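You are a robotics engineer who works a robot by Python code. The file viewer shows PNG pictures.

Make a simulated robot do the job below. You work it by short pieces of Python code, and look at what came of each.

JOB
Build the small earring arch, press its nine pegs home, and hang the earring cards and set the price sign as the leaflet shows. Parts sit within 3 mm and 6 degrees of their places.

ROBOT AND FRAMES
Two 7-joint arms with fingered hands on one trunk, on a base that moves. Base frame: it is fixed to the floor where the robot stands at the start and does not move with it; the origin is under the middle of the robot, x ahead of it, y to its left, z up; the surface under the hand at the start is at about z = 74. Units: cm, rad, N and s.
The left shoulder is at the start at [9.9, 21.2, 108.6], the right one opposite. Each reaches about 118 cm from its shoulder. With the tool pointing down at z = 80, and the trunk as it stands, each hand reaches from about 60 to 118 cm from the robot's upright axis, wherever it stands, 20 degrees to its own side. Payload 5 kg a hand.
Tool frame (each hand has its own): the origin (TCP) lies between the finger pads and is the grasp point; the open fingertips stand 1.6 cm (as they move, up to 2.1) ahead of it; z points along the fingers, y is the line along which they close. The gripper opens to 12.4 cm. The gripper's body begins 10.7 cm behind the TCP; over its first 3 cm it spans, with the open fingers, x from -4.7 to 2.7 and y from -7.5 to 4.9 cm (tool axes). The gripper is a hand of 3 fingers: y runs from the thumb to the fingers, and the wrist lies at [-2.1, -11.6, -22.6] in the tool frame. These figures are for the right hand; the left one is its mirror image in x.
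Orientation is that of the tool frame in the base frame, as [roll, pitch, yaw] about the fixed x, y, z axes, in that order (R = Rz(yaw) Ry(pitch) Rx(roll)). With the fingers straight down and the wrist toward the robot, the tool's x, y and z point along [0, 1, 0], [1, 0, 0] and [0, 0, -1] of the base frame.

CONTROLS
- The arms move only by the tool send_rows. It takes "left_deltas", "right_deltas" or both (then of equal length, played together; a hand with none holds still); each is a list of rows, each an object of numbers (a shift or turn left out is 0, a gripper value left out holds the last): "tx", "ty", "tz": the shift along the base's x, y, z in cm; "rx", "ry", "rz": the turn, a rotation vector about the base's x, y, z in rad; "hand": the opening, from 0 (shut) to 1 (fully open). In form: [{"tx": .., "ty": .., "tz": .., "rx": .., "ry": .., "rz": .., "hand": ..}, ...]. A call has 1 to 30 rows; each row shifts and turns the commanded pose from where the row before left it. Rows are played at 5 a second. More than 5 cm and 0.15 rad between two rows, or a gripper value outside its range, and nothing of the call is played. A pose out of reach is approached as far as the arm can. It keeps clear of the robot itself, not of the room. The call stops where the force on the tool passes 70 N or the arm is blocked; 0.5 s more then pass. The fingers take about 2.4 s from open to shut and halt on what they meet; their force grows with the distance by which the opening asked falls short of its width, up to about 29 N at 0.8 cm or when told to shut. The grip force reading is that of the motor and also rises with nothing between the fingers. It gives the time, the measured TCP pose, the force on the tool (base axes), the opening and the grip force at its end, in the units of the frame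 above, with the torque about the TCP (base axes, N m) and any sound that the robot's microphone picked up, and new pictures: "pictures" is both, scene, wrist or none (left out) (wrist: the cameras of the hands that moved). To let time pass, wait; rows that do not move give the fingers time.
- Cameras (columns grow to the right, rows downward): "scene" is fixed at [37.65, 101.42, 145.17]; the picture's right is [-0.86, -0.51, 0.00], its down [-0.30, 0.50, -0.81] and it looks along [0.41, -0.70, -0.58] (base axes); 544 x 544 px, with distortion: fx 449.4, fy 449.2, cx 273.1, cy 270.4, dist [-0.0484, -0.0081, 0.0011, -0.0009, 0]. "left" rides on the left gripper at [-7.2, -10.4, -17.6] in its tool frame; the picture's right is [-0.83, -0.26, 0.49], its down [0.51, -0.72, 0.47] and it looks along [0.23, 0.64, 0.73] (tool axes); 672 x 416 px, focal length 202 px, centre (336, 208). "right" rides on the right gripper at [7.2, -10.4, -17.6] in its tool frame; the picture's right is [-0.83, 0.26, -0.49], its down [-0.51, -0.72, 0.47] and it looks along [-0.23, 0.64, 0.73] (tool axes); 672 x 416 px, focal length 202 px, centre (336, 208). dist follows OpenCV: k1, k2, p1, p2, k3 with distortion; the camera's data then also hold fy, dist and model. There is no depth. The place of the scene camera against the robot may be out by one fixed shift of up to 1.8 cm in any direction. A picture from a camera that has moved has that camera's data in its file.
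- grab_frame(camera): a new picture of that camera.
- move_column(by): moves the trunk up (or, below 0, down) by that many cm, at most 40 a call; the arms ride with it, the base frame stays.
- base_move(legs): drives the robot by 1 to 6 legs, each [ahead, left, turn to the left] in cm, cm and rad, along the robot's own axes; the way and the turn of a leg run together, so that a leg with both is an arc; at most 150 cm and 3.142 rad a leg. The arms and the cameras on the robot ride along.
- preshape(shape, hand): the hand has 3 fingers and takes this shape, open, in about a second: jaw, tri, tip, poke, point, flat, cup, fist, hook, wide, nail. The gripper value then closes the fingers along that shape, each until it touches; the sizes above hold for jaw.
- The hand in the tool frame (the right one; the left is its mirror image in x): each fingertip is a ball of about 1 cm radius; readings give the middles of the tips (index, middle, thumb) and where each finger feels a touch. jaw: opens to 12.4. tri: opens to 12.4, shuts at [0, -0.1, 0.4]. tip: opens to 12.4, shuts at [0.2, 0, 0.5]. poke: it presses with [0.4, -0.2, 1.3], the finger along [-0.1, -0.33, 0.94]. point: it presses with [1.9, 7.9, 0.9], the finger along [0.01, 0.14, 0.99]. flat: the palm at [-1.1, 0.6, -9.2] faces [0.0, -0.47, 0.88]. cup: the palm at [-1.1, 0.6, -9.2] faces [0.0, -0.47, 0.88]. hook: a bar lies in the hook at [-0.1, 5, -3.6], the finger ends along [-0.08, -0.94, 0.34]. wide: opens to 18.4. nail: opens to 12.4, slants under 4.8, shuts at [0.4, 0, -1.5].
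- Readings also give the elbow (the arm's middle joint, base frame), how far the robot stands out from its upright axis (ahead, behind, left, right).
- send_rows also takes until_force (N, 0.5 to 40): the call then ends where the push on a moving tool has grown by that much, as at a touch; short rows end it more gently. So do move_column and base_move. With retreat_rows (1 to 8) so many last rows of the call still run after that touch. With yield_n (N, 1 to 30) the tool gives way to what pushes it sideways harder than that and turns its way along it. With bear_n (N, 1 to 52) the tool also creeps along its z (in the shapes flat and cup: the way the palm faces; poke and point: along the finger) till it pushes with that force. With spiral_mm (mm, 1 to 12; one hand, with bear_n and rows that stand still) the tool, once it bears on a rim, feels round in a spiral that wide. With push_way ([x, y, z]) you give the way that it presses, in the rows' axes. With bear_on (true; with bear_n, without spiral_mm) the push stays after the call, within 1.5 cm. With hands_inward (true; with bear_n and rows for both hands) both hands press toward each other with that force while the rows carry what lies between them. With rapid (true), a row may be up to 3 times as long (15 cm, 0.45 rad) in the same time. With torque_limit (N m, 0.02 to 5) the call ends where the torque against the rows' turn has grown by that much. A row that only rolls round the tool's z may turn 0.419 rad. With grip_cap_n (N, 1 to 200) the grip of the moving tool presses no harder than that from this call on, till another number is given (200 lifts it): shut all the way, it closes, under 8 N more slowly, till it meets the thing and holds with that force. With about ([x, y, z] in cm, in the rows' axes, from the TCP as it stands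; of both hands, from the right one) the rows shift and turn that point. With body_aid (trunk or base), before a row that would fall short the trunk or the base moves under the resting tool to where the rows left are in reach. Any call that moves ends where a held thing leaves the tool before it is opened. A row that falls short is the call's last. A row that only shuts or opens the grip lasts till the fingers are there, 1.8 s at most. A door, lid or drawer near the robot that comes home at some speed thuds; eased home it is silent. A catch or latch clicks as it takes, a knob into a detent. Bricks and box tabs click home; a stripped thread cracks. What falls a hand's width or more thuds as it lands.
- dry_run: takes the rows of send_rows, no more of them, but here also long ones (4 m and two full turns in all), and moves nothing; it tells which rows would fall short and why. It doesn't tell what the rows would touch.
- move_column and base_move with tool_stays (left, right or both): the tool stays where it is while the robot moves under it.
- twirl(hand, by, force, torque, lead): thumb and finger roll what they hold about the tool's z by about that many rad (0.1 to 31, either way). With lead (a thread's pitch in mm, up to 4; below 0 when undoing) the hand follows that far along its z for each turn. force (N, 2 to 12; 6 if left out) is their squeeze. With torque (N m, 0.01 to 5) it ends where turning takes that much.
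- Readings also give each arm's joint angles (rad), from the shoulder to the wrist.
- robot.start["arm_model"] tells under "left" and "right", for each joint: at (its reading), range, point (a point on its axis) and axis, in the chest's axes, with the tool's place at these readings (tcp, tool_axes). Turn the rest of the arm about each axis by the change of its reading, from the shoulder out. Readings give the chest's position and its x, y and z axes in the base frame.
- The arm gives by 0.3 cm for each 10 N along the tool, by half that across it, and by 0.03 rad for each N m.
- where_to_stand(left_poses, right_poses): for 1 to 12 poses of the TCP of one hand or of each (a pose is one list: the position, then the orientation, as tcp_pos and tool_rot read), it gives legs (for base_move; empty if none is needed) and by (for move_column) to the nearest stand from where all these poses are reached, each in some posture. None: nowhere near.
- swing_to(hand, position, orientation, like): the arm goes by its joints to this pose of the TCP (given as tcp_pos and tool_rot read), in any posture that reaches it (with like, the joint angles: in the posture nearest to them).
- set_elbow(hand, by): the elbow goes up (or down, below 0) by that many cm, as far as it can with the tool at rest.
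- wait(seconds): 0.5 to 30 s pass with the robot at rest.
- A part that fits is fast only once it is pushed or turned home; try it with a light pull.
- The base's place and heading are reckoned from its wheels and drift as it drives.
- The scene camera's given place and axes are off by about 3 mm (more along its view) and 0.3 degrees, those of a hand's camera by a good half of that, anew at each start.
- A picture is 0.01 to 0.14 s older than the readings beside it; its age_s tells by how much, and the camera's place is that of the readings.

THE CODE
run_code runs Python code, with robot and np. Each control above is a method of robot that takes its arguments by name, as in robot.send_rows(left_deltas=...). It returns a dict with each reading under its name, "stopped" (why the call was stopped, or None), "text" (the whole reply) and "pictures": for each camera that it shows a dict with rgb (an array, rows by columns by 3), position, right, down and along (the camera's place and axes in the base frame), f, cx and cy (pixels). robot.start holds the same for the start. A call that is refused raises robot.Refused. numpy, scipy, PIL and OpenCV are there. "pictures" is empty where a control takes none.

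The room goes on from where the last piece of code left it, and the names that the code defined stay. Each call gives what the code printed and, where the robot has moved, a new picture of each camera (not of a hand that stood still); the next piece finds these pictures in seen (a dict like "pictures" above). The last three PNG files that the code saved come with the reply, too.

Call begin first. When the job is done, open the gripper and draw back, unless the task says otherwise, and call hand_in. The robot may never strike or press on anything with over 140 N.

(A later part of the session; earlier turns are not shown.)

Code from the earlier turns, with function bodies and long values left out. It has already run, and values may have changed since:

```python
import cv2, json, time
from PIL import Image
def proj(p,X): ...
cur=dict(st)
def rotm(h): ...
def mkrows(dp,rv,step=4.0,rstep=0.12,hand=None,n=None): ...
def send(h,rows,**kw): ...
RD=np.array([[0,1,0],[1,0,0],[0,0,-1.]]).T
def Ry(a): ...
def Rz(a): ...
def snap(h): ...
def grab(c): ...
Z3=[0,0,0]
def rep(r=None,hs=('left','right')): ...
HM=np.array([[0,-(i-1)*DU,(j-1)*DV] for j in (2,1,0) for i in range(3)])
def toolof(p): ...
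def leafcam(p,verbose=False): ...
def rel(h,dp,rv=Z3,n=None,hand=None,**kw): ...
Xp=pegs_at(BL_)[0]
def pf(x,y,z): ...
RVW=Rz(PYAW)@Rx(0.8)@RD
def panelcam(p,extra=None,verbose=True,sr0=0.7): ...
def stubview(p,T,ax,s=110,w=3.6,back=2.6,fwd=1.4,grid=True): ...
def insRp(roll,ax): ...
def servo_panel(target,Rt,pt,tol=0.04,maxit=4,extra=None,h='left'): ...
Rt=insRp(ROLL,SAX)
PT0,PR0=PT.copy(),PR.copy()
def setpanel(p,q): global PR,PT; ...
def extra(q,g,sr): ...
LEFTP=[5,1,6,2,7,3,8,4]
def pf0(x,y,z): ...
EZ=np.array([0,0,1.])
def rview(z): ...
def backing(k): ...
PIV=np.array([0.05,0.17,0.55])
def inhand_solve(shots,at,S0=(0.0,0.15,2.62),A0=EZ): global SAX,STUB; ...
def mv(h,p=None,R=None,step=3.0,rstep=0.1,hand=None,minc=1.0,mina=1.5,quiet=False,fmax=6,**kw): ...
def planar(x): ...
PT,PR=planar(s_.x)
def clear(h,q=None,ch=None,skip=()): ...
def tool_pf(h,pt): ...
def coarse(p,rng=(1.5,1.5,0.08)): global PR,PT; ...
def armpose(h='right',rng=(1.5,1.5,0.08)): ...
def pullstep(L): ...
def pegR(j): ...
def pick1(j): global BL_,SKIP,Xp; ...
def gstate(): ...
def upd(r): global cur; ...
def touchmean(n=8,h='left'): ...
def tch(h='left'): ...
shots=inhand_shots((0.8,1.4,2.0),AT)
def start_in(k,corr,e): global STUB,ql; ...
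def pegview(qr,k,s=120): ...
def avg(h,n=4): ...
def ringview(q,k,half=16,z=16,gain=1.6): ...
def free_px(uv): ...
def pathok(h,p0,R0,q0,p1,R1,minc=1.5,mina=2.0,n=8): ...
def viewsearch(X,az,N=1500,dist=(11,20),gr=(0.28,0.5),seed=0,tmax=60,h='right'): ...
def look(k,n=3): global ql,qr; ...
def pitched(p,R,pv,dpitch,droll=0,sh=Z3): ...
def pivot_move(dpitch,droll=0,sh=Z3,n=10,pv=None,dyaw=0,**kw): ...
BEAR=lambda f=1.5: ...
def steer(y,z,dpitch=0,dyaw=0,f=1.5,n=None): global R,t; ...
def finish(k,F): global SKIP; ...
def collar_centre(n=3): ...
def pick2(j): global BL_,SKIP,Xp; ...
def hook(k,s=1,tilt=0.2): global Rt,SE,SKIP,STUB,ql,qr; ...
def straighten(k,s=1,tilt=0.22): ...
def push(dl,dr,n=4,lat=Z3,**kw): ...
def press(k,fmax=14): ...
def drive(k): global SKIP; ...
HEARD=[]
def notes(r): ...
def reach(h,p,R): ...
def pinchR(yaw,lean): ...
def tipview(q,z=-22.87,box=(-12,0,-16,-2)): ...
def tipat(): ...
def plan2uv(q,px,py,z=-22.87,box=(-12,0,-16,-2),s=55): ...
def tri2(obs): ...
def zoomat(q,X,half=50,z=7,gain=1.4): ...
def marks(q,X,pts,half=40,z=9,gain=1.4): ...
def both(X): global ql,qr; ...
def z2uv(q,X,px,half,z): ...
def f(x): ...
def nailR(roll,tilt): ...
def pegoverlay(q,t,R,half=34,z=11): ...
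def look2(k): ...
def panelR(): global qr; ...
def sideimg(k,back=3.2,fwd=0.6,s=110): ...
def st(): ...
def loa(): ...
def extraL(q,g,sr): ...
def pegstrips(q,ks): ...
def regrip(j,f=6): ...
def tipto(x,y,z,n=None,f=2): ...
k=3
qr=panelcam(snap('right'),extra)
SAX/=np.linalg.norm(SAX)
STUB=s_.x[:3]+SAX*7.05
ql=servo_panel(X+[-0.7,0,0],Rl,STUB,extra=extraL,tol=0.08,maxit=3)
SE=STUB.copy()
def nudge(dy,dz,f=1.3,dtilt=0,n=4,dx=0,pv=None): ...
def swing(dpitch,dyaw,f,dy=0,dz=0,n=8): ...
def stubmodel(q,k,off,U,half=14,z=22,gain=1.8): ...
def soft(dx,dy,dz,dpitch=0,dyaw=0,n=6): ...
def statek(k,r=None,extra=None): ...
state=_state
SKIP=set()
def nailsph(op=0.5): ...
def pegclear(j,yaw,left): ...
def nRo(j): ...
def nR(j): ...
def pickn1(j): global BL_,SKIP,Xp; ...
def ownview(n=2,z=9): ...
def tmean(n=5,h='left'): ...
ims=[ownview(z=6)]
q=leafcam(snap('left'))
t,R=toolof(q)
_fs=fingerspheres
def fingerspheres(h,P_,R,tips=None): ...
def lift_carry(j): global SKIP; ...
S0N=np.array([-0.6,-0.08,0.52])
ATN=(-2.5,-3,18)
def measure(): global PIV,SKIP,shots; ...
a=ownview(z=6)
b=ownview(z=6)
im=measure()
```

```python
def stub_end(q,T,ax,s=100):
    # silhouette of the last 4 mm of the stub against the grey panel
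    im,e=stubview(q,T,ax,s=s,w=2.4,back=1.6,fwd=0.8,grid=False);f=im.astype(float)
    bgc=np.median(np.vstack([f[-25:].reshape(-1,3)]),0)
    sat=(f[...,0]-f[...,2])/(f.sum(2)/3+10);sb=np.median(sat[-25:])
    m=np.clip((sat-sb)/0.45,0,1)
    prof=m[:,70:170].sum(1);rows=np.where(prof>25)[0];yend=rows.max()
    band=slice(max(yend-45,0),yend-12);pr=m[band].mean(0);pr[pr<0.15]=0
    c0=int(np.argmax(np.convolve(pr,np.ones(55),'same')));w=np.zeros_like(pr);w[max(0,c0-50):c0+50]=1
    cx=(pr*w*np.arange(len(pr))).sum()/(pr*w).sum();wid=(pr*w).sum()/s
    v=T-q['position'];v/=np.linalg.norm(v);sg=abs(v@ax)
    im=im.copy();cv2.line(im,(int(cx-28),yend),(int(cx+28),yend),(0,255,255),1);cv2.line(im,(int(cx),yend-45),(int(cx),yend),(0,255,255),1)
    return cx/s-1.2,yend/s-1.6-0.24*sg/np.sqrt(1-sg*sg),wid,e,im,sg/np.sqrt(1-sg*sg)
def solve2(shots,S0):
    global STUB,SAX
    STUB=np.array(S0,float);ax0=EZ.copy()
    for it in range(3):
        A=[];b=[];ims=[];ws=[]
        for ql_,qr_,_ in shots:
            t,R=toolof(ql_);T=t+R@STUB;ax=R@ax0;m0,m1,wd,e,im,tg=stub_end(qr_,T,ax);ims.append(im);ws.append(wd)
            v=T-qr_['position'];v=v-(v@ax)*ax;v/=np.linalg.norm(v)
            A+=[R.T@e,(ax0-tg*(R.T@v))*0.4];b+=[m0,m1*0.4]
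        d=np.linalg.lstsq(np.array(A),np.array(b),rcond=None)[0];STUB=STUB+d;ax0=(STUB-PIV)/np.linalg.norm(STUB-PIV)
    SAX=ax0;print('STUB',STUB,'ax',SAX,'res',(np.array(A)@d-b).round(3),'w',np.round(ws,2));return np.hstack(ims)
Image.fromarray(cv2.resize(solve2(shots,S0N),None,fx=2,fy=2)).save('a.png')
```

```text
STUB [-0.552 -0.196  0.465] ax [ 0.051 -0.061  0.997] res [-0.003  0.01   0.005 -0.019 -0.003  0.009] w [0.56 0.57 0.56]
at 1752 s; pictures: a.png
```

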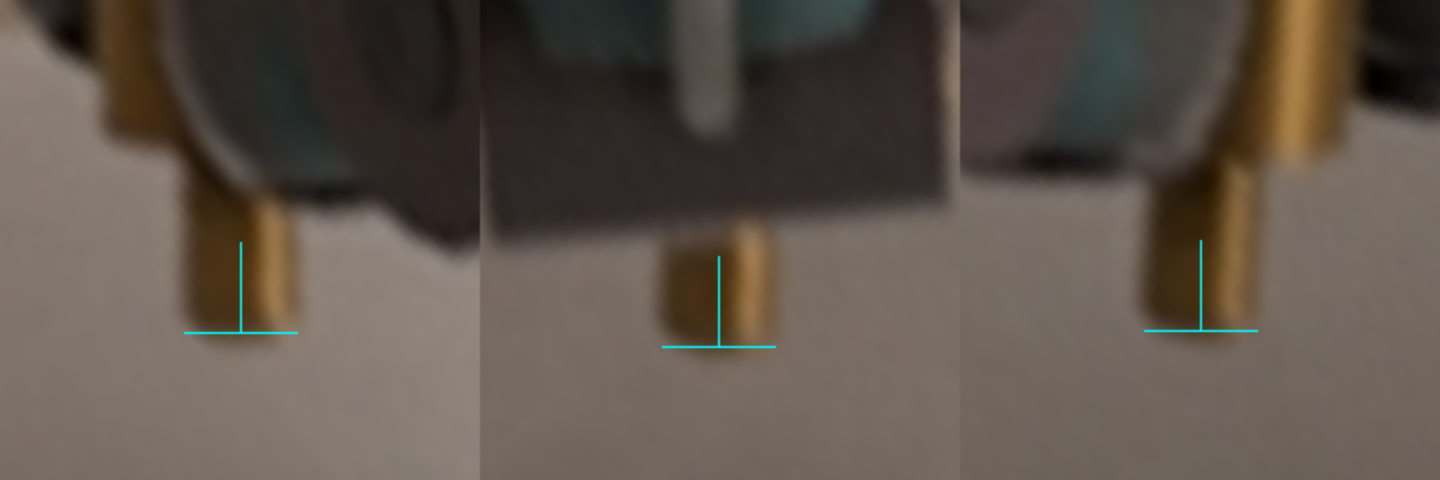

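```python
def roll_for(k): return 2.05
def side150(k,n=2):
    global qr
    qr=panelcam(avg('right',n),extra,verbose=False);qq=dict(qr);qq['rgb']=np.clip(qr['rgb']*1.7,0,255).astype(np.uint8)
    return stubview(qq,HM[k].astype(float),np.array([1.,0,0]),s=130,w=2.4,back=2.4,fwd=0.6)[0]
def softto(y,z,dx=0,n=3,dpitch=0):
    t,R=toolof(ql);c=t+R@SE-HM[k]
    r=pivot_move(dpitch,0,np.array([dx,y-c[1],z-c[2]]),n=n,pv=SE);return state(k,r,extra)
def hook2(k,s=1,tilt=0.2):
    global STUB,SE,ql,qr,Rt,SKIP
    SKIP={'panel'};Rt=Ry(-s*tilt)@insRp(roll_for(k),SAX);X=HM[k]+[0,0,0.25*s]
    mv('left',pf0(*(X+[-7.2,0,0]-Rt@STUB)),PR0@Rt,quiet=True,step=2.5)
    mv('right',pf0(-1,-18,max(HM[k][2]-12.5,-18.5)),RVW,quiet=True)
    p=snap('left');setpanel(p,panelcam(p,extra,verbose=False))
    mv('left',pf(*(X+[-1.0,0,0]-Rt@STUB)),PR@Rt,step=1.5,minc=0.4)
    ql=servo_panel(X+[-0.55,0,0],Rt,STUB,extra=extra,tol=0.07,maxit=3);print(extra.used)
    ims=[side150(k)];t,R=toolof(ql);T=t+R@STUB
    m0,m1,wd,e,im,tg=stub_end(qr,T,R@SAX);print('stub meas',np.round([m0,m1,wd],3),'e',e)
    if abs(m0)<0.25 and 0.45<wd<0.68: STUB=STUB+R.T@(e*m0)+SAX*np.clip(m1,-0.1,0.2)
    SE=STUB.copy();t,R=toolof(ql);gap=-(t+R@SE)[0]
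    softto(0,0.25*s,dx=gap-0.05+(0.3 if k<6 else 0.18),n=6);softto(0,0.25*s);ims.append(side150(k))
    for z in (0.1,-0.03,-0.14): softto(0,z*s);ims.append(side150(k))
    print(cur['t']);return np.hstack(ims)
k=4
Image.fromarray(hook2(k,1)).save('a.png');Image.fromarray(ownview(z=6)).save('b.png')
```

```text
left at [ 69.92 -25.55 100.45] clr ('peg3', 2.0, 39) aa 15.3 el [48.21, 30.15, 117.07] mj 0.31
servo err [ 0.028  0.014 -0.058] [-1.4 -5.8  2. ] 1 sd [0.017 0.008 0.01 ]
[1, 3, 6, 'L20', 'R9']
stub meas [-0.214  0.051  0.594] e [-0.187  0.242  0.952]
depth [ 0.03 -0.02  0.14] FL [-1.5  1.2 -0. ] FR [-0.5  0.3 -0. ] lean [8. 2.] sh [ 0.1  -0.01] op 0.95 touch [[-0.59, 0.53, -1.44], None, [-0.53, -0.79, -1.45]]
depth [ 0.   -0.01  0.35] FL [-0.8 -0.4  0.9] FR [0.5 0.1 0.1] lean [7. 1.] sh [0.04 0.03] op 0.95 touch [[-0.62, 0.46, -1.53], None, [-0.51, -0.82, -1.54]]
depth [ 0.03 -0.01  0.12] FL [-0.5 -0.6 -0.3] FR [0.  0.3 0.7] lean [6. 1.] sh [0.05 0.16] op 0.95 touch [[-0.63, 0.47, -1.55], None, [-0.45, -0.8, -1.46]]
depth [ 0.09 -0.02 -0.09] FL [ 0.2  0.9 -0.2] FR [ 1.  -0.9  0.3] lean [5. 2.] sh [-0.07  0.04] op 0.96 touch [[-0.6, 0.45, -1.5], None, [-0.45, -0.8, -1.49]]
depth [ 0.1  -0.02 -0.09] FL [-0.2  0.4  0.3] FR [-0.1  0.1  0.5] lean [6. 2.] sh [-0.07  0.04] op 0.96 touch [[-0.56, 0.5, -1.5], None, [-0.5, -0.81, -1.49]]
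1767.9
at 1768 s; pictures: scene, right, left, a.png, b.png
```

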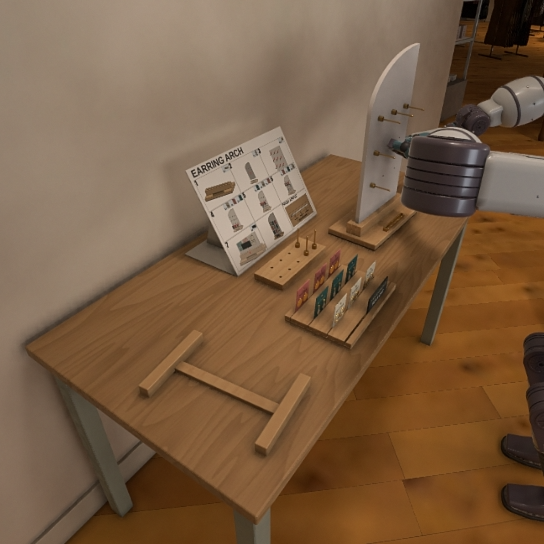

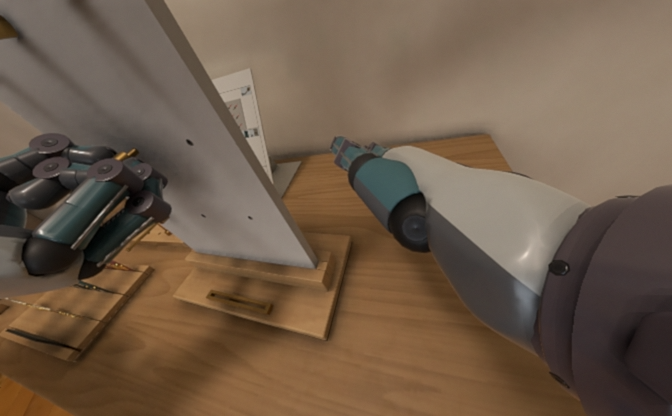

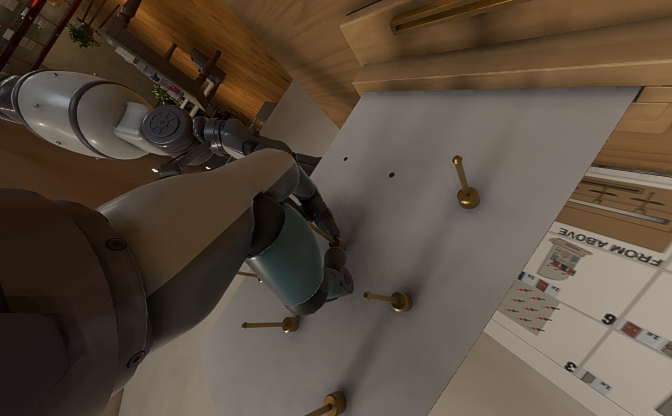

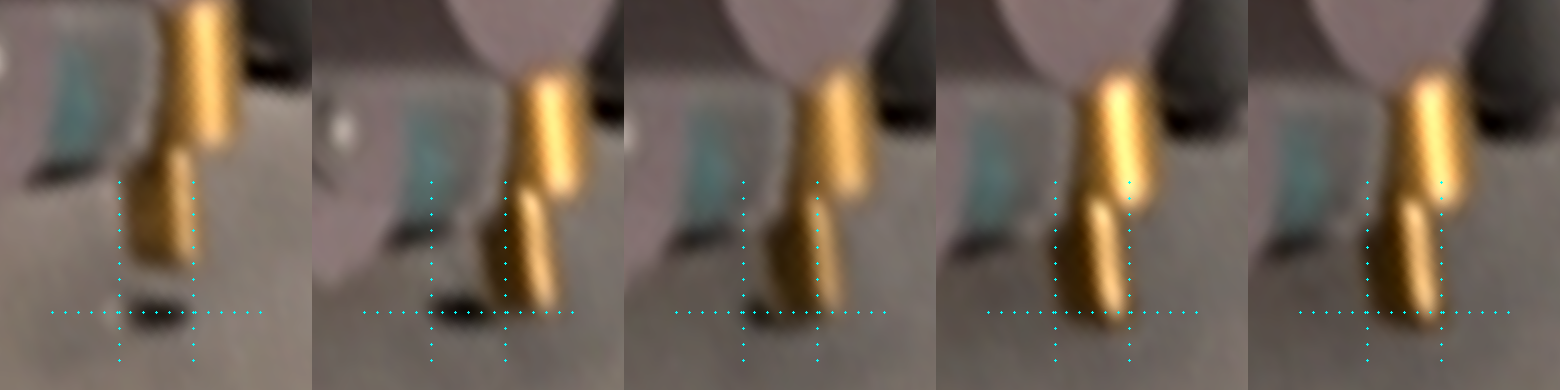

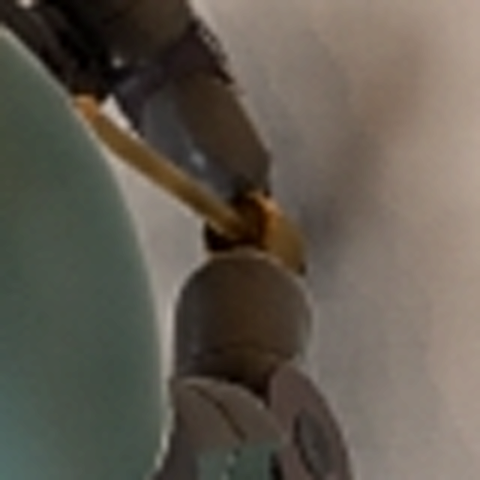

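```python
ims=[]
softto(0,-0.2);ims.append(side150(k))
steer(0,-0.17,n=6,f=1.5);ims.append(side150(k))
steer(0,-0.15,dpitch=-0.06,n=6,f=2.2);ims.append(side150(k))
Image.fromarray(np.hstack(ims)).save('a.png');Image.fromarray(ownview(z=6)).save('b.png')
```

```text
depth [ 0.12  0.04 -0.22] FL [-1.1  0.1 -0.6] FR [0.2 0.6 0.4] lean [2. 3.] sh [0.04 0.13] op 0.96 touch [[-0.61, 0.52, -1.47], None, [-0.5, -0.79, -1.51]]
depth [ 0.14 -0.01 -0.21] FL [-0.4 -0.2 -0.1] FR [-0.3 -0.5 -0.2] lean [22.  1.] sh [0.41 0.12] op 0.96 touch [[-0.58, 0.51, -1.48], None, [-0.49, -0.8, -1.57]]
SE [ 0.136 -0.014 -0.211] [ 0.989 -0.034  0.146]
depth [ 0.22  0.03 -0.12] FL [-1.6  0.8 -0.6] FR [ 0.8 -0.6 -0.6] lean [24. -0.] sh [ 0.41 -0.04] op 0.92 touch [[-0.73, 0.42, -1.53], None, [-0.6, -0.81, -1.48]]
SE [ 0.218  0.028 -0.115] [ 0.995 -0.032  0.091]
at 1774 s; pictures: scene, left, a.png, b.png
```

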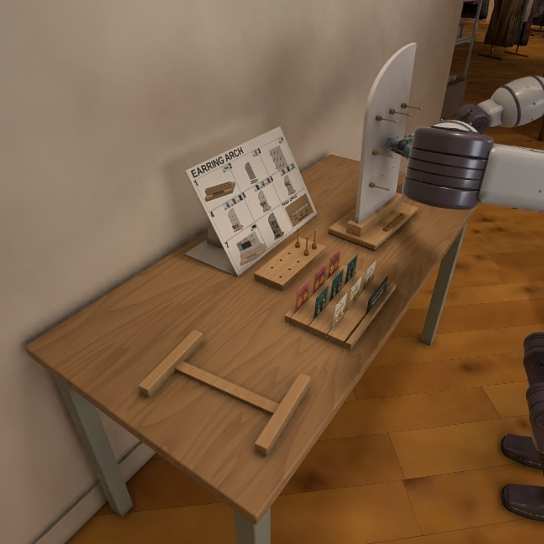

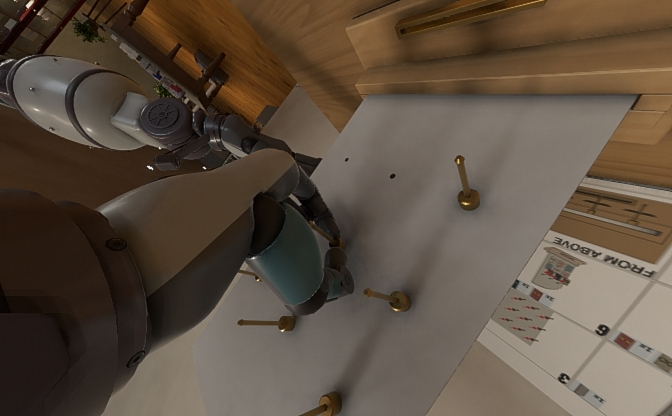

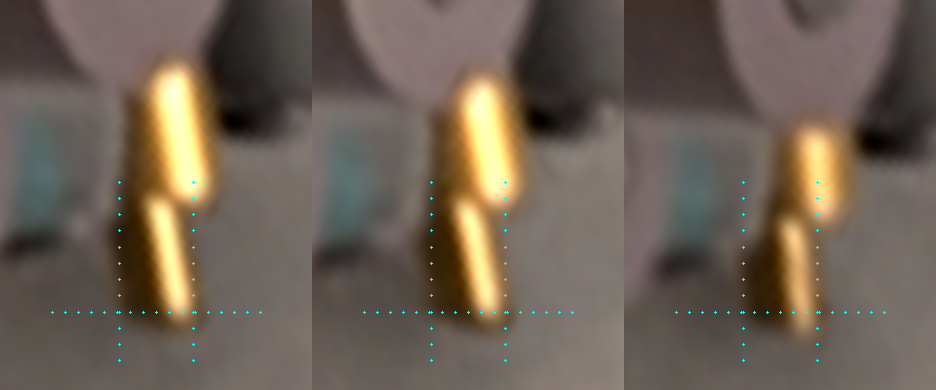

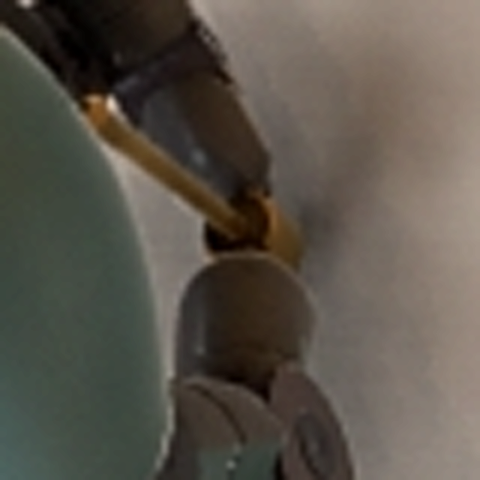

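```python
ims=[]
steer(0,-0.08,dpitch=-0.05,n=6,f=2.6);ims.append(side150(k))
steer(0,-0.05,dpitch=-0.02,n=6,f=3.3);ims.append(side150(k))
t,R=toolof(ql);print('PIV',t+R@PIV-HM[k])
Image.fromarray(np.hstack(ims)).save('a.png');Image.fromarray(ownview(z=6)).save('b.png')
```

```text
depth [ 0.31 -0.02 -0.08] FL [-2.9 -1.7 -0.8] FR [-1.6 -0.8  0.6] lean [24.  1.] sh [ 0.33 -0.02] op 0.82 touch [[-0.59, 0.56, -1.33], None, [-0.61, -0.81, -1.57]]
SE [ 0.309 -0.02  -0.082] [ 0.998 -0.033  0.044]
depth [ 0.35 -0.07 -0.01] FL [-2.4 -0.9 -1.6] FR [-0.4  0.6  0.8] lean [24. -1.] sh [ 0.39 -0.03] op 0.79 touch [[-0.69, 0.47, -1.35], None, [-0.67, -0.79, -1.62]]
SE [ 0.351 -0.071 -0.014] [ 0.999 -0.032  0.017]
PIV [-1.632 -0.015  0.015]
at 1779 s; pictures: scene, left, a.png, b.png
```

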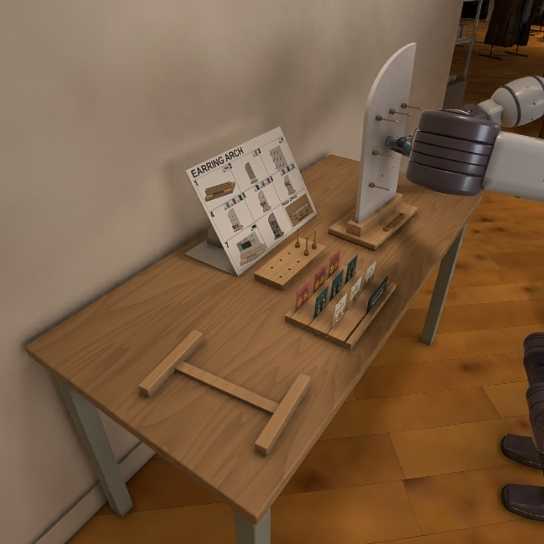

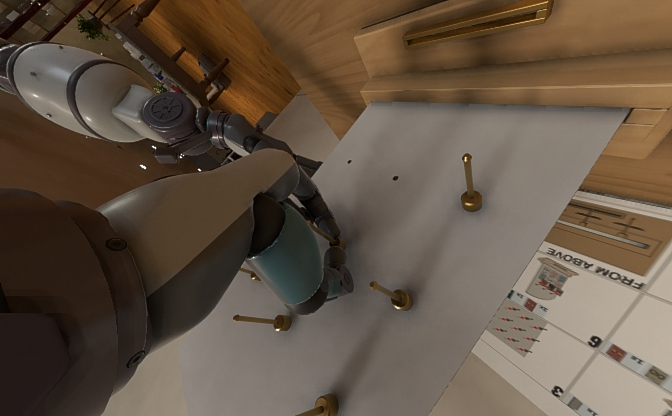

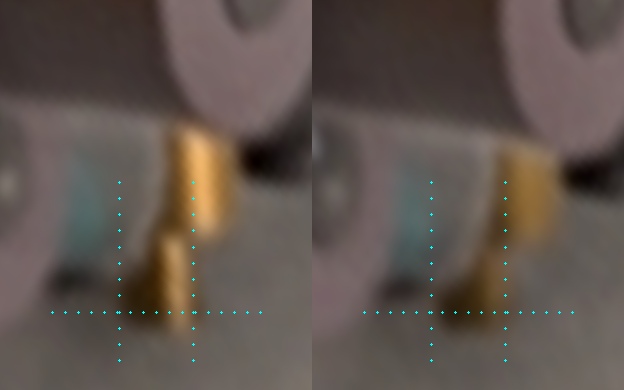

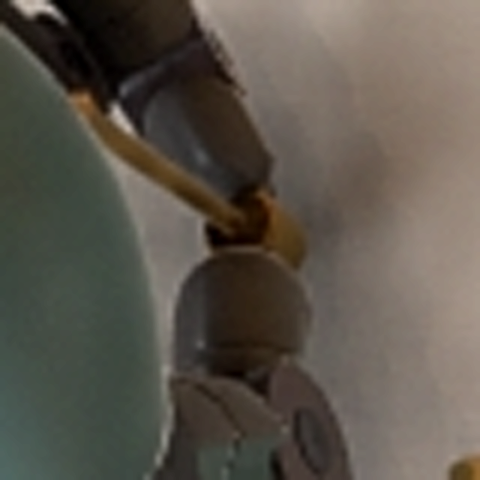

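```python
def drive(k,cap=15,aimz=-0.05,aimy=-0.04):
    global SKIP,STUB
    t,R=toolof(ql);STUB=SE-R.T@np.array([0,aimy,aimz])
    SKIP=set();mv('right',pf0(3,-22,max(HM[k][2]-10,-15)),RVW,quiet=True)
    SKIP={'panel'}
    backing(k);send('left',[dict(hand=0.0),{}],grip_cap_n=cap)
    sn,F=press(k,fmax=13);print(sn,F,cur['t']);return sn,F
sn,F=drive(k)
```

```text
right at [ 67.5  -35.63 103.36] clr ('peg2', 3.8, 34) aa 2.5 el [41.33, -68.71, 98.75] mj 0.26
STOP stopped in row 20 (right hand): the force on the tool changed by as much as was asked; the commanded pose now lies on the row's line, as far along as the tool got
touch R [None, [-1.49, 12.94, -1.74], None]
depth [ 0.46 -0.03  0.  ] FL [-1.3 -0.8  0.1] FR [ 1.6 -1.   0.1] lean [21.  1.] sh [ 0.3  -0.01] op 0.88 touch [[-0.66, 0.51, -1.48], None, [-0.55, -0.78, -1.57]]
depth [ 0.48 -0.03  0.02] FL [-1.7 -1.1 -0.6] FR [ 1.7 -0.9 -1. ] lean [21.  1.] sh [ 0.28 -0.02] op 0.9 touch [[-0.7, 0.53, -1.49], None, [-0.64, -0.75, -1.65]]
depth [ 0.54 -0.09 -0.01] FL [-3.8 -1.2 -1.2] FR [ 2.7 -0.3 -0. ] lean [20.  1.] sh [0.49 0.06] op 0.82 touch [[-0.72, 0.56, -1.29], None, [-0.6, -0.8, -1.62]]
depth [ 0.57 -0.07 -0.02] FL [-5.2 -1.9  0.5] FR [ 5.9  1.2 -1.1] lean [17.  2.] sh [0.4  0.06] op 0.87 touch [[-0.64, 0.53, -1.22], None, [-0.56, -0.83, -1.65]]
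depth [ 0.74 -0.05 -0.02] FL [-9.5 -2.   1.1] FR [ 9.2  2.  -1. ] lean [6. 1.] sh [-0.    0.04] op 0.94 touch [[-0.59, 0.61, -1.27], None, [-0.59, -0.82, -1.5]]
depth [ 0.74 -0.09  0.03] FL [-8.1 -3.2  0.6] FR [ 7.9 -0.6 -0.5] lean [12.  2.] sh [ 0.29 -0.  ] op 0.9 touch [[-0.72, 0.61, -1.16], None, [-0.59, -0.82, -1.53]]
depth [ 0.76 -0.09  0.02] FL [-11.2  -3.    1.8] FR [11.3  1.3 -0.1] lean [11.  2.] sh [0.24 0.01] op 0.95 touch [[-0.66, 0.62, -1.15], None, [-0.59, -0.74, -1.45]]
depth [ 0.82 -0.09  0.02] FL [-13.2  -4.2   1.2] FR [13.3  2.4 -0.6] lean [8. 2.] sh [0.16 0.02] op 1.0 touch [[-0.65, 0.61, -1.25], None, [-0.53, -0.77, -1.57]]
False -13.222179985081313 1805.3
at 1805 s; pictures: scene, right
```

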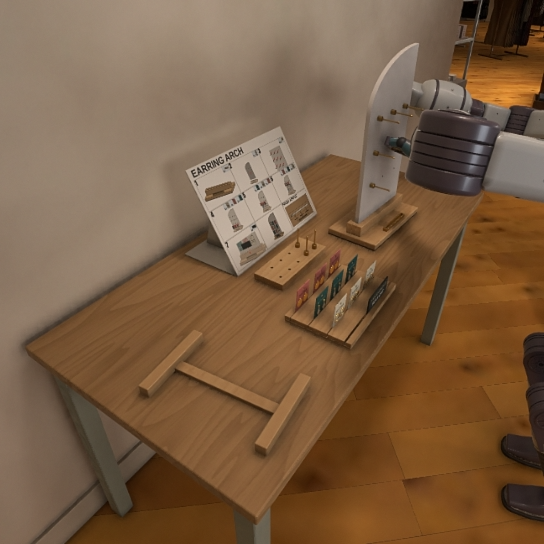

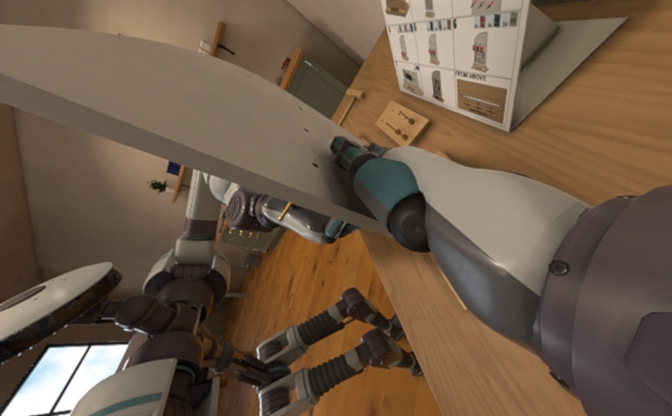

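```python
import inspect, time
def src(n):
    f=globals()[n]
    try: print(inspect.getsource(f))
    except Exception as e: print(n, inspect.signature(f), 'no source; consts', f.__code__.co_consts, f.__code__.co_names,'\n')
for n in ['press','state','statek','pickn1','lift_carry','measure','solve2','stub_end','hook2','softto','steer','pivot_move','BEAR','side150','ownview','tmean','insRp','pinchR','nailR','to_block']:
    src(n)
```

```text
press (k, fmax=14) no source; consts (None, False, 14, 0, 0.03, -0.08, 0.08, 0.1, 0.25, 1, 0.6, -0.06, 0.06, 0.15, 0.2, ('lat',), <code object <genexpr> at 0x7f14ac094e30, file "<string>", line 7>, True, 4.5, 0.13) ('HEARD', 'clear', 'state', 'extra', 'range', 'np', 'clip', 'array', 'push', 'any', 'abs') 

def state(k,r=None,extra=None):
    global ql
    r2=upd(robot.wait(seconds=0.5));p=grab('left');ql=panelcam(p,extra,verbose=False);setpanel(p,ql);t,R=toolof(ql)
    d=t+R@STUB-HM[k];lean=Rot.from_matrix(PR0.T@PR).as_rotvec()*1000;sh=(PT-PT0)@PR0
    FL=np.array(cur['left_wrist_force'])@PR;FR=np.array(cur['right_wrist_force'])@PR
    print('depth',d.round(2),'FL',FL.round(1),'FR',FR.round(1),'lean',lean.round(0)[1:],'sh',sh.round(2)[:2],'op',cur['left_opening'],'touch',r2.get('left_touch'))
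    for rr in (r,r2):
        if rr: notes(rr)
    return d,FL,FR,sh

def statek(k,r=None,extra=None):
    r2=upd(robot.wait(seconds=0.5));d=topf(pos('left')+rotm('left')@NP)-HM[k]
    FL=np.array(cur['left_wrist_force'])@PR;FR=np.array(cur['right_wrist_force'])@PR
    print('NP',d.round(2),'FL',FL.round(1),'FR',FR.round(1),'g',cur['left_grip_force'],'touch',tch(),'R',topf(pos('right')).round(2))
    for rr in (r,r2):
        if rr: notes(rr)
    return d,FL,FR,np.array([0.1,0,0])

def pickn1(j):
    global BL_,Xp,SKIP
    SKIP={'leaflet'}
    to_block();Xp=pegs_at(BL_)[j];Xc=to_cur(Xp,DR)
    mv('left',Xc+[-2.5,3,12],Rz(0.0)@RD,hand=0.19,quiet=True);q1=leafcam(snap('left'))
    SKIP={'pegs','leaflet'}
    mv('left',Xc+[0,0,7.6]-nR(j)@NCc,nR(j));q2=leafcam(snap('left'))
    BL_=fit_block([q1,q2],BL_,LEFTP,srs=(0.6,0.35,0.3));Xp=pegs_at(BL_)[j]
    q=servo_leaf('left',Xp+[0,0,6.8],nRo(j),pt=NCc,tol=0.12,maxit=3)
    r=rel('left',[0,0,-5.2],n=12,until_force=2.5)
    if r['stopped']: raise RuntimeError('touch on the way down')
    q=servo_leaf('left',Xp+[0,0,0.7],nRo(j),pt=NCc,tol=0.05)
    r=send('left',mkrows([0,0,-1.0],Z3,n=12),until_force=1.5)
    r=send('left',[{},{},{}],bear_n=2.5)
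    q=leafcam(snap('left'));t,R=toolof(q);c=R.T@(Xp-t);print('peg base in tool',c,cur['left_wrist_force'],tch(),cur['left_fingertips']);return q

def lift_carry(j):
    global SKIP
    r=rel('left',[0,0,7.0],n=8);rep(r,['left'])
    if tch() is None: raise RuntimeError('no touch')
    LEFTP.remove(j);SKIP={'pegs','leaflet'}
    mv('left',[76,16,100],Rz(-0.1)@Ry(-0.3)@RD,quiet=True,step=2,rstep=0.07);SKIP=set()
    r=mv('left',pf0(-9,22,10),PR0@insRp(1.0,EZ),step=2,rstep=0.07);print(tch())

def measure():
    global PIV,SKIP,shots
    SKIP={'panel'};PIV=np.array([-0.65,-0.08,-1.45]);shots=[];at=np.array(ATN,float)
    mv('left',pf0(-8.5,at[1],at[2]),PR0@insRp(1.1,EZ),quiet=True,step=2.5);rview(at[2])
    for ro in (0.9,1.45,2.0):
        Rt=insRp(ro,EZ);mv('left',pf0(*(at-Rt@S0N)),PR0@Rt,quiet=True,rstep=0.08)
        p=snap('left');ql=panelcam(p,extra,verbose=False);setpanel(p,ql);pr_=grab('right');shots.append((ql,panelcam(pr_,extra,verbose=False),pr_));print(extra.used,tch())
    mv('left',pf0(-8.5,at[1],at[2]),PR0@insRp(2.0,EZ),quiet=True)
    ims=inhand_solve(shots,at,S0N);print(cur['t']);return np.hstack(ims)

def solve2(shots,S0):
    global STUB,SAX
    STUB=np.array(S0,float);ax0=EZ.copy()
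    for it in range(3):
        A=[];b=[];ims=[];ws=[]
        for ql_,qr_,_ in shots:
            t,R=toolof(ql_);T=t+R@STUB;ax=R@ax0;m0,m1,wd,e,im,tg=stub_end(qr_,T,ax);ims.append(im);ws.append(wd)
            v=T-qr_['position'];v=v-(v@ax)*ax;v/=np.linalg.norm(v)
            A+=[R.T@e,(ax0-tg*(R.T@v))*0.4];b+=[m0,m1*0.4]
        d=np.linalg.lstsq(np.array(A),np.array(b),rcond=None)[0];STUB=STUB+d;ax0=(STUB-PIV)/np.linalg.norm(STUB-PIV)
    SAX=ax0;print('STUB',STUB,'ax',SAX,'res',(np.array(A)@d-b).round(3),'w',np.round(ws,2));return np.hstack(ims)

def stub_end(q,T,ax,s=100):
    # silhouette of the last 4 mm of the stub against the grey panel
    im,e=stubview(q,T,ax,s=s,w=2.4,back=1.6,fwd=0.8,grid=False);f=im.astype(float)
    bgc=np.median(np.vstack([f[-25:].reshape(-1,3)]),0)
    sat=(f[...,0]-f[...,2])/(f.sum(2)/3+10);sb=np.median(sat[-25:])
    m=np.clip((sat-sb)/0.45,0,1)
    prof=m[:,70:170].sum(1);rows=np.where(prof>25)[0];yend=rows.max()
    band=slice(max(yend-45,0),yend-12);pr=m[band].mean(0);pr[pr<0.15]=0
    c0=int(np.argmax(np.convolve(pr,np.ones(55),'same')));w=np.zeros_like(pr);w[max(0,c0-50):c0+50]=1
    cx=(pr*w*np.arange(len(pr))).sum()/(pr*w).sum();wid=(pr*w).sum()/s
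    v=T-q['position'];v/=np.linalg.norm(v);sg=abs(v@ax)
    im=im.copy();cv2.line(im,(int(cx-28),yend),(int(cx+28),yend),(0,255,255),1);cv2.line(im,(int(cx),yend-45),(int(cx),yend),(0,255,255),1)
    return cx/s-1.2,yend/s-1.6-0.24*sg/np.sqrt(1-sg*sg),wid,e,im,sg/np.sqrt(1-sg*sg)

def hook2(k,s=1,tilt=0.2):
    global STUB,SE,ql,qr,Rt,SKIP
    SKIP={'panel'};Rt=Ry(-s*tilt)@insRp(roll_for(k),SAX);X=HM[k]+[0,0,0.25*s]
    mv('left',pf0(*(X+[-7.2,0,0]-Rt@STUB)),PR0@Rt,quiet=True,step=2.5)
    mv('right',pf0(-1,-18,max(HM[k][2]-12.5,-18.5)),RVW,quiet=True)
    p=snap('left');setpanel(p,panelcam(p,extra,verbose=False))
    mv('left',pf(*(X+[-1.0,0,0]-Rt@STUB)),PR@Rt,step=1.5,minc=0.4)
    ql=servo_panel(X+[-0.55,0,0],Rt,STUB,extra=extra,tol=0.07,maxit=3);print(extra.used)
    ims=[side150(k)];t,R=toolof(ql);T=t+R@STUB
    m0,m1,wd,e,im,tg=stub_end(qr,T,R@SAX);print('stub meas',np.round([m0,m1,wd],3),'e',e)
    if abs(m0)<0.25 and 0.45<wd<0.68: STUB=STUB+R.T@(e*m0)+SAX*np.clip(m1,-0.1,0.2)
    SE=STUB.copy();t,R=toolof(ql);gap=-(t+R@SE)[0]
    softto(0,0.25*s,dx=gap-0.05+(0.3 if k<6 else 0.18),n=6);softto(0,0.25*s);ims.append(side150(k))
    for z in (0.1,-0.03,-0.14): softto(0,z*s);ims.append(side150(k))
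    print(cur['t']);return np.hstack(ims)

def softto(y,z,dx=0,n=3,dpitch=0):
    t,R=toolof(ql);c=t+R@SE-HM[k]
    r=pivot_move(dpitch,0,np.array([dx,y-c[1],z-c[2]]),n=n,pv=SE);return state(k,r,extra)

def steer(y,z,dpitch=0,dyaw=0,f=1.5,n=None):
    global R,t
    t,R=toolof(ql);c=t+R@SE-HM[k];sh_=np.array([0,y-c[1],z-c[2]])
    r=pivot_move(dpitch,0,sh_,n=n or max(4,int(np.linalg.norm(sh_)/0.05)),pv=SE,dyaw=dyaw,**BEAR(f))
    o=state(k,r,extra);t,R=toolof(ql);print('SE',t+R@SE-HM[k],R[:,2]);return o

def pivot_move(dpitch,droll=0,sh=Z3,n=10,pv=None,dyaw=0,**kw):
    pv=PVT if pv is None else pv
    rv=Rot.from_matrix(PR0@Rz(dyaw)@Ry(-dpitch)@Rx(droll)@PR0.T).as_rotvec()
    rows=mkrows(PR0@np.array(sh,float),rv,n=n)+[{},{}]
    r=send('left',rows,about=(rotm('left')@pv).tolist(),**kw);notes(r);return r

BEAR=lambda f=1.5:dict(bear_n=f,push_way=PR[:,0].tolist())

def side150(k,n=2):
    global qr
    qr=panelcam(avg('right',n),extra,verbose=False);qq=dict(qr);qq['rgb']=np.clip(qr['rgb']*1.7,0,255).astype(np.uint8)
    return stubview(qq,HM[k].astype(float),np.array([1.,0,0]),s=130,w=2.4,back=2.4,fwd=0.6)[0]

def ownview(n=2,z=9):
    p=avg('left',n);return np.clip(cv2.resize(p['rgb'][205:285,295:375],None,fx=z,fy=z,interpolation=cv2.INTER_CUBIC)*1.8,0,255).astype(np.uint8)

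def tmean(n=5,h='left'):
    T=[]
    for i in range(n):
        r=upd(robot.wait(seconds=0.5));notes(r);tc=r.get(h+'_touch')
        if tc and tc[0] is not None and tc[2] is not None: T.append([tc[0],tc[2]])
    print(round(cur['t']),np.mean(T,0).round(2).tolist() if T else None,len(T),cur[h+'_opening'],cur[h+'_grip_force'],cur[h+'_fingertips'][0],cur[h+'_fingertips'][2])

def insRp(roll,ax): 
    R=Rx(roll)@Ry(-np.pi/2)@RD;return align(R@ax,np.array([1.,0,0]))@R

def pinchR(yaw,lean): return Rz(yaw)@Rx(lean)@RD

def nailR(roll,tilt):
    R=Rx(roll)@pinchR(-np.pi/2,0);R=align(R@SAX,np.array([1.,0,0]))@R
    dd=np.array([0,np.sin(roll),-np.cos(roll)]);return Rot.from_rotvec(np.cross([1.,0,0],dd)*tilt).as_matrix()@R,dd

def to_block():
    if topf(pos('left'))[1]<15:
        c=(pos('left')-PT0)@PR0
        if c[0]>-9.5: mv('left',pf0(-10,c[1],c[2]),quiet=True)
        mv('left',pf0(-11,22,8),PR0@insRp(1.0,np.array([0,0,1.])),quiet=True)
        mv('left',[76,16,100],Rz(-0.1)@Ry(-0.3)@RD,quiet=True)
at 1805 s; pictures: none, as the robot has not moved
```

```python
loa(); state(4,None,extra)
from PIL import Image
Image.fromarray(ownview()).save('/tmp/a.png')
print(k, rotm('left').T@PR)
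```

```text
F [  3.4   3.8 -13.8] loa 2.99 -15.86
depth [ 0.85 -0.09  0.02] FL [-14.9  -4.1   1.3] FR [14.4  3.5 -1.4] lean [ 6. -1.] sh [0.07 0.15] op 1.01 touch [[-0.66, 0.56, -1.15], None, [-0.6, -0.85, -1.51]]
4 [[-0.01  -0.459  0.888]
 [-0.032 -0.888 -0.459]
 [ 0.999 -0.033 -0.006]]
at 1807 s; pictures: scene, right, a.png
```

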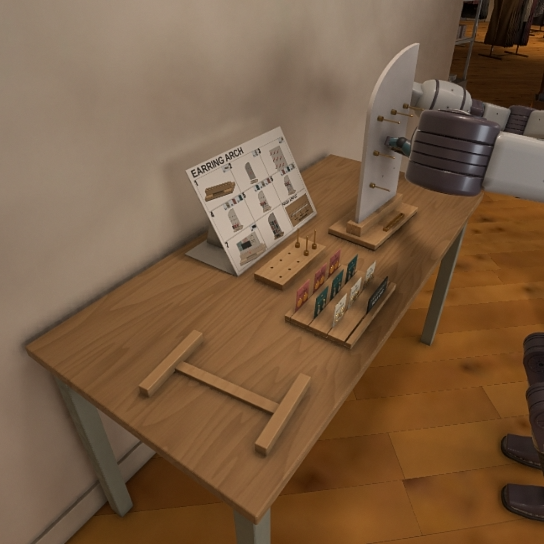

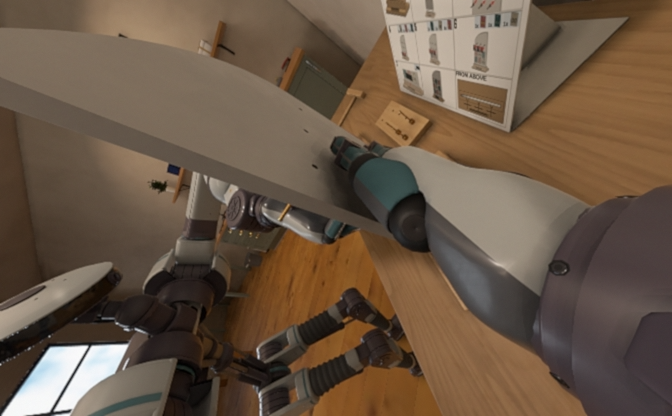

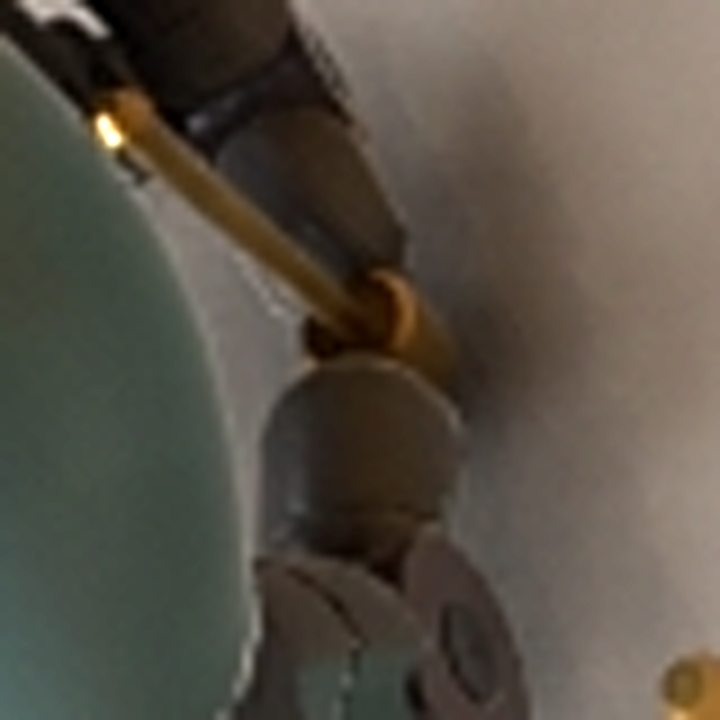

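```python
k=4;HEARD.clear()
r=push(-0.25,-0.4,n=6,lat=[0,-0.1,0.02]);o=state(k,r,extra)
r=push(0,0,n=4,lat=[0,-0.1,0.02]);o=state(k,r,extra)
print(HEARD)
Image.fromarray(ownview()).save('/tmp/a.png')
```

```text
depth [ 0.86 -0.1   0.02] FL [-9.3 -2.6  0.8] FR [10.   0.6 -1.9] lean [ 7. -2.] sh [0.13 0.15] op 0.97 touch [[-0.74, 0.6, -1.19], None, [-0.64, -0.83, -1.55]]
depth [ 0.85 -0.11  0.02] FL [-9.3 -2.2  0.7] FR [9.4 0.4 0.3] lean [ 9. -1.] sh [0.14 0.16] op 0.96 touch [[-0.7, 0.53, -1.2], None, [-0.58, -0.78, -1.52]]
[]
at 1811 s; pictures: scene, a.png
```

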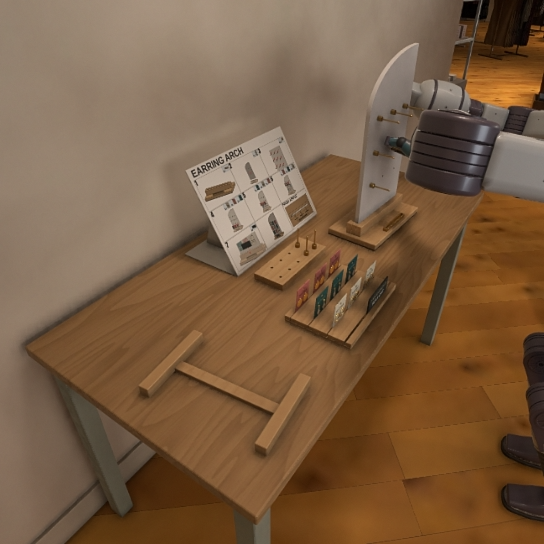

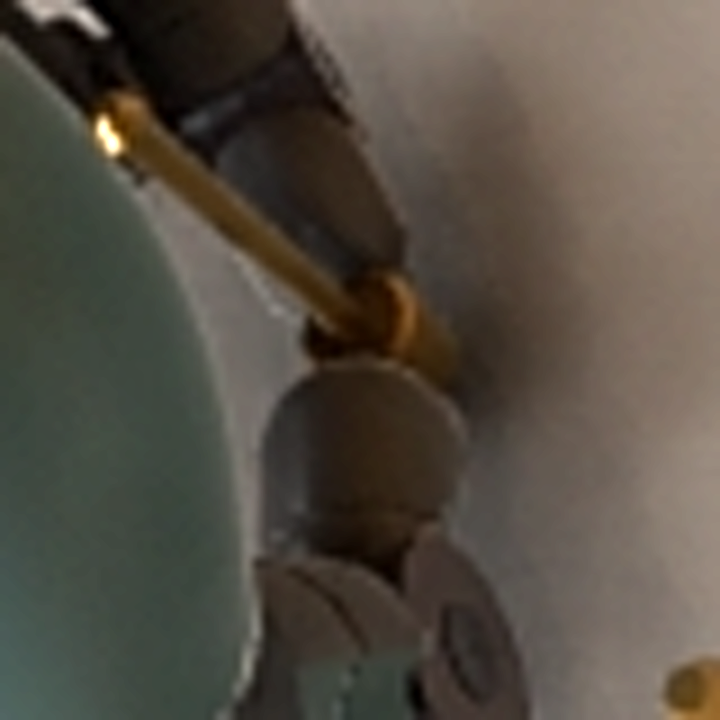

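```python
def ownov(k,z=9,n=3):
    p=avg('left',n);q=panelcam(p,extra,verbose=False)
    im=np.clip(cv2.resize(p['rgb'][205:285,295:375],None,fx=z,fy=z,interpolation=cv2.INTER_CUBIC)*1.8,0,255).astype(np.uint8)
    def P(X):
        uv=np.array(proj(q,np.array(X,float))).ravel()[:2];return (int((uv[0]-295+0.5)*z),int((uv[1]-205+0.5)*z))
    for x,r_,c in ((0,0.675,(0,255,255)),(-1.17,0.675,(0,255,0)),(-6.0,0.25,(255,0,255))):
        for a in np.linspace(0,2*np.pi,24,endpoint=False):
            cv2.circle(im,P(HM[k]+[x,r_*np.cos(a),r_*np.sin(a)]),1,c,-1)
    T=HM[k]+[-6,0,0]
    cv2.arrowedLine(im,P(T),P(T+[0,0.5,0]),(255,255,255),1);cv2.arrowedLine(im,P(T),P(T+[0,0,0.5]),(0,0,255),1)
    return im
Image.fromarray(ownov(4)).save('/tmp/a.png')
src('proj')
```

```text
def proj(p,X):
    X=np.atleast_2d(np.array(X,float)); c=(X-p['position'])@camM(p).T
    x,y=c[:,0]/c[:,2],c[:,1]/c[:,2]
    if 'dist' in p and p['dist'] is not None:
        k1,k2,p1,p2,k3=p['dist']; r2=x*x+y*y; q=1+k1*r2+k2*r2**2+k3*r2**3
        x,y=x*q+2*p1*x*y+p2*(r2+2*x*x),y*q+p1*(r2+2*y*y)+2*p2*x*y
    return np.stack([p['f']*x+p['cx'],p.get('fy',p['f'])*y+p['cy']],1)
at 1811 s; pictures: a.png
```

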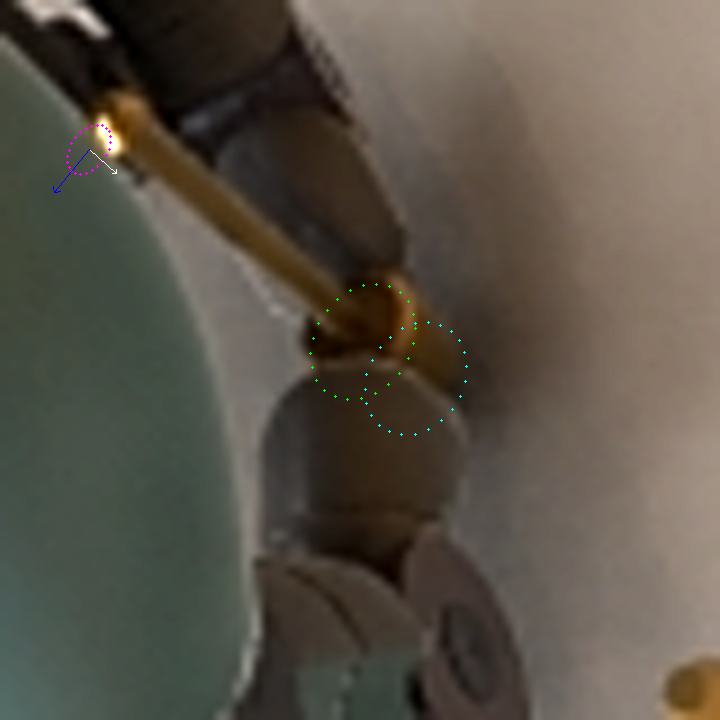

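```python
ims=[]
for i in range(2):
    r=push(0,0,n=4,lat=[0,-0.12,0.1]);o=state(k,r,extra);ims.append(ownov(4,z=7))
    if any('snap' in str(h) for h in HEARD): break
print(HEARD)
Image.fromarray(np.hstack(ims)).save('/tmp/a.png')
```

```text
depth [ 0.89 -0.19  0.08] FL [-9.  -1.7  0.1] FR [ 9.1  1.5 -0.9] lean [7. 2.] sh [0.07 0.13] op 0.97 touch [[-0.72, 0.5, -1.24], None, [-0.7, -0.86, -1.75]]
depth [ 0.97 -0.33  0.13] FL [-8.5  0.3 -0.1] FR [ 8.8 -0.4 -1.4] lean [7. 1.] sh [0.04 0.11] op 0.96 touch [[-0.78, 0.51, -1.42], None, [-0.74, -0.77, -1.72]]
[]
at 1814 s; pictures: scene, a.png
```

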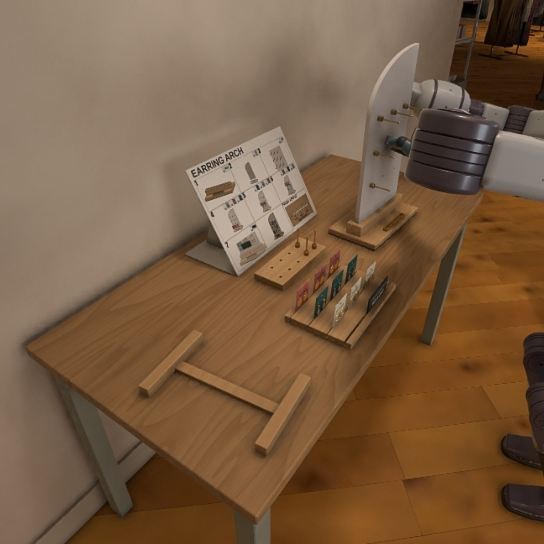

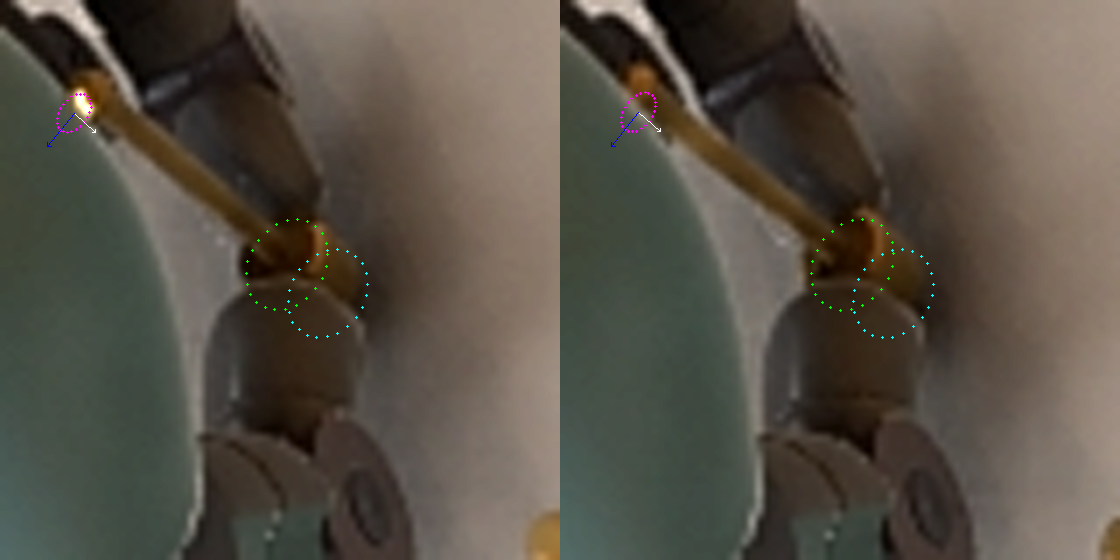

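```python
ims=[]
for i in range(3):
    r=push(0.1,0.14,n=4,lat=[0,0.0,0.04]);o=state(k,r,extra);ims.append(ownov(4,z=6))
    if any('snap' in str(h) for h in HEARD) or o[1][0]<-14: break
print(HEARD)
Image.fromarray(np.hstack(ims)).save('/tmp/a.png')
```

```text
depth [ 1.   -0.34  0.15] FL [-9.  -0.5 -1. ] FR [10.7 -0.4  0.7] lean [10.  1.] sh [-0.    0.06] op 0.98 touch [[-0.94, 0.52, -1.39], None, [-0.62, -0.79, -1.67]]
depth [ 1.02 -0.35  0.16] FL [-10.9  -1.8  -0.7] FR [12.2  0.4  0.6] lean [10.  1.] sh [0.01 0.07] op 0.96 touch [[-0.89, 0.53, -1.38], None, [-0.65, -0.81, -1.62]]
depth [ 1.22 -0.33  0.28] FL [-9.9  0.3 -0.8] FR [11.6 -1.5  0. ] lean [4. 1.] sh [-0.07  0.06] op 1.0 touch [[-0.71, 0.55, -1.6], None, [-0.72, -0.99, -1.48]]
[]
at 1819 s; pictures: scene, a.png
```

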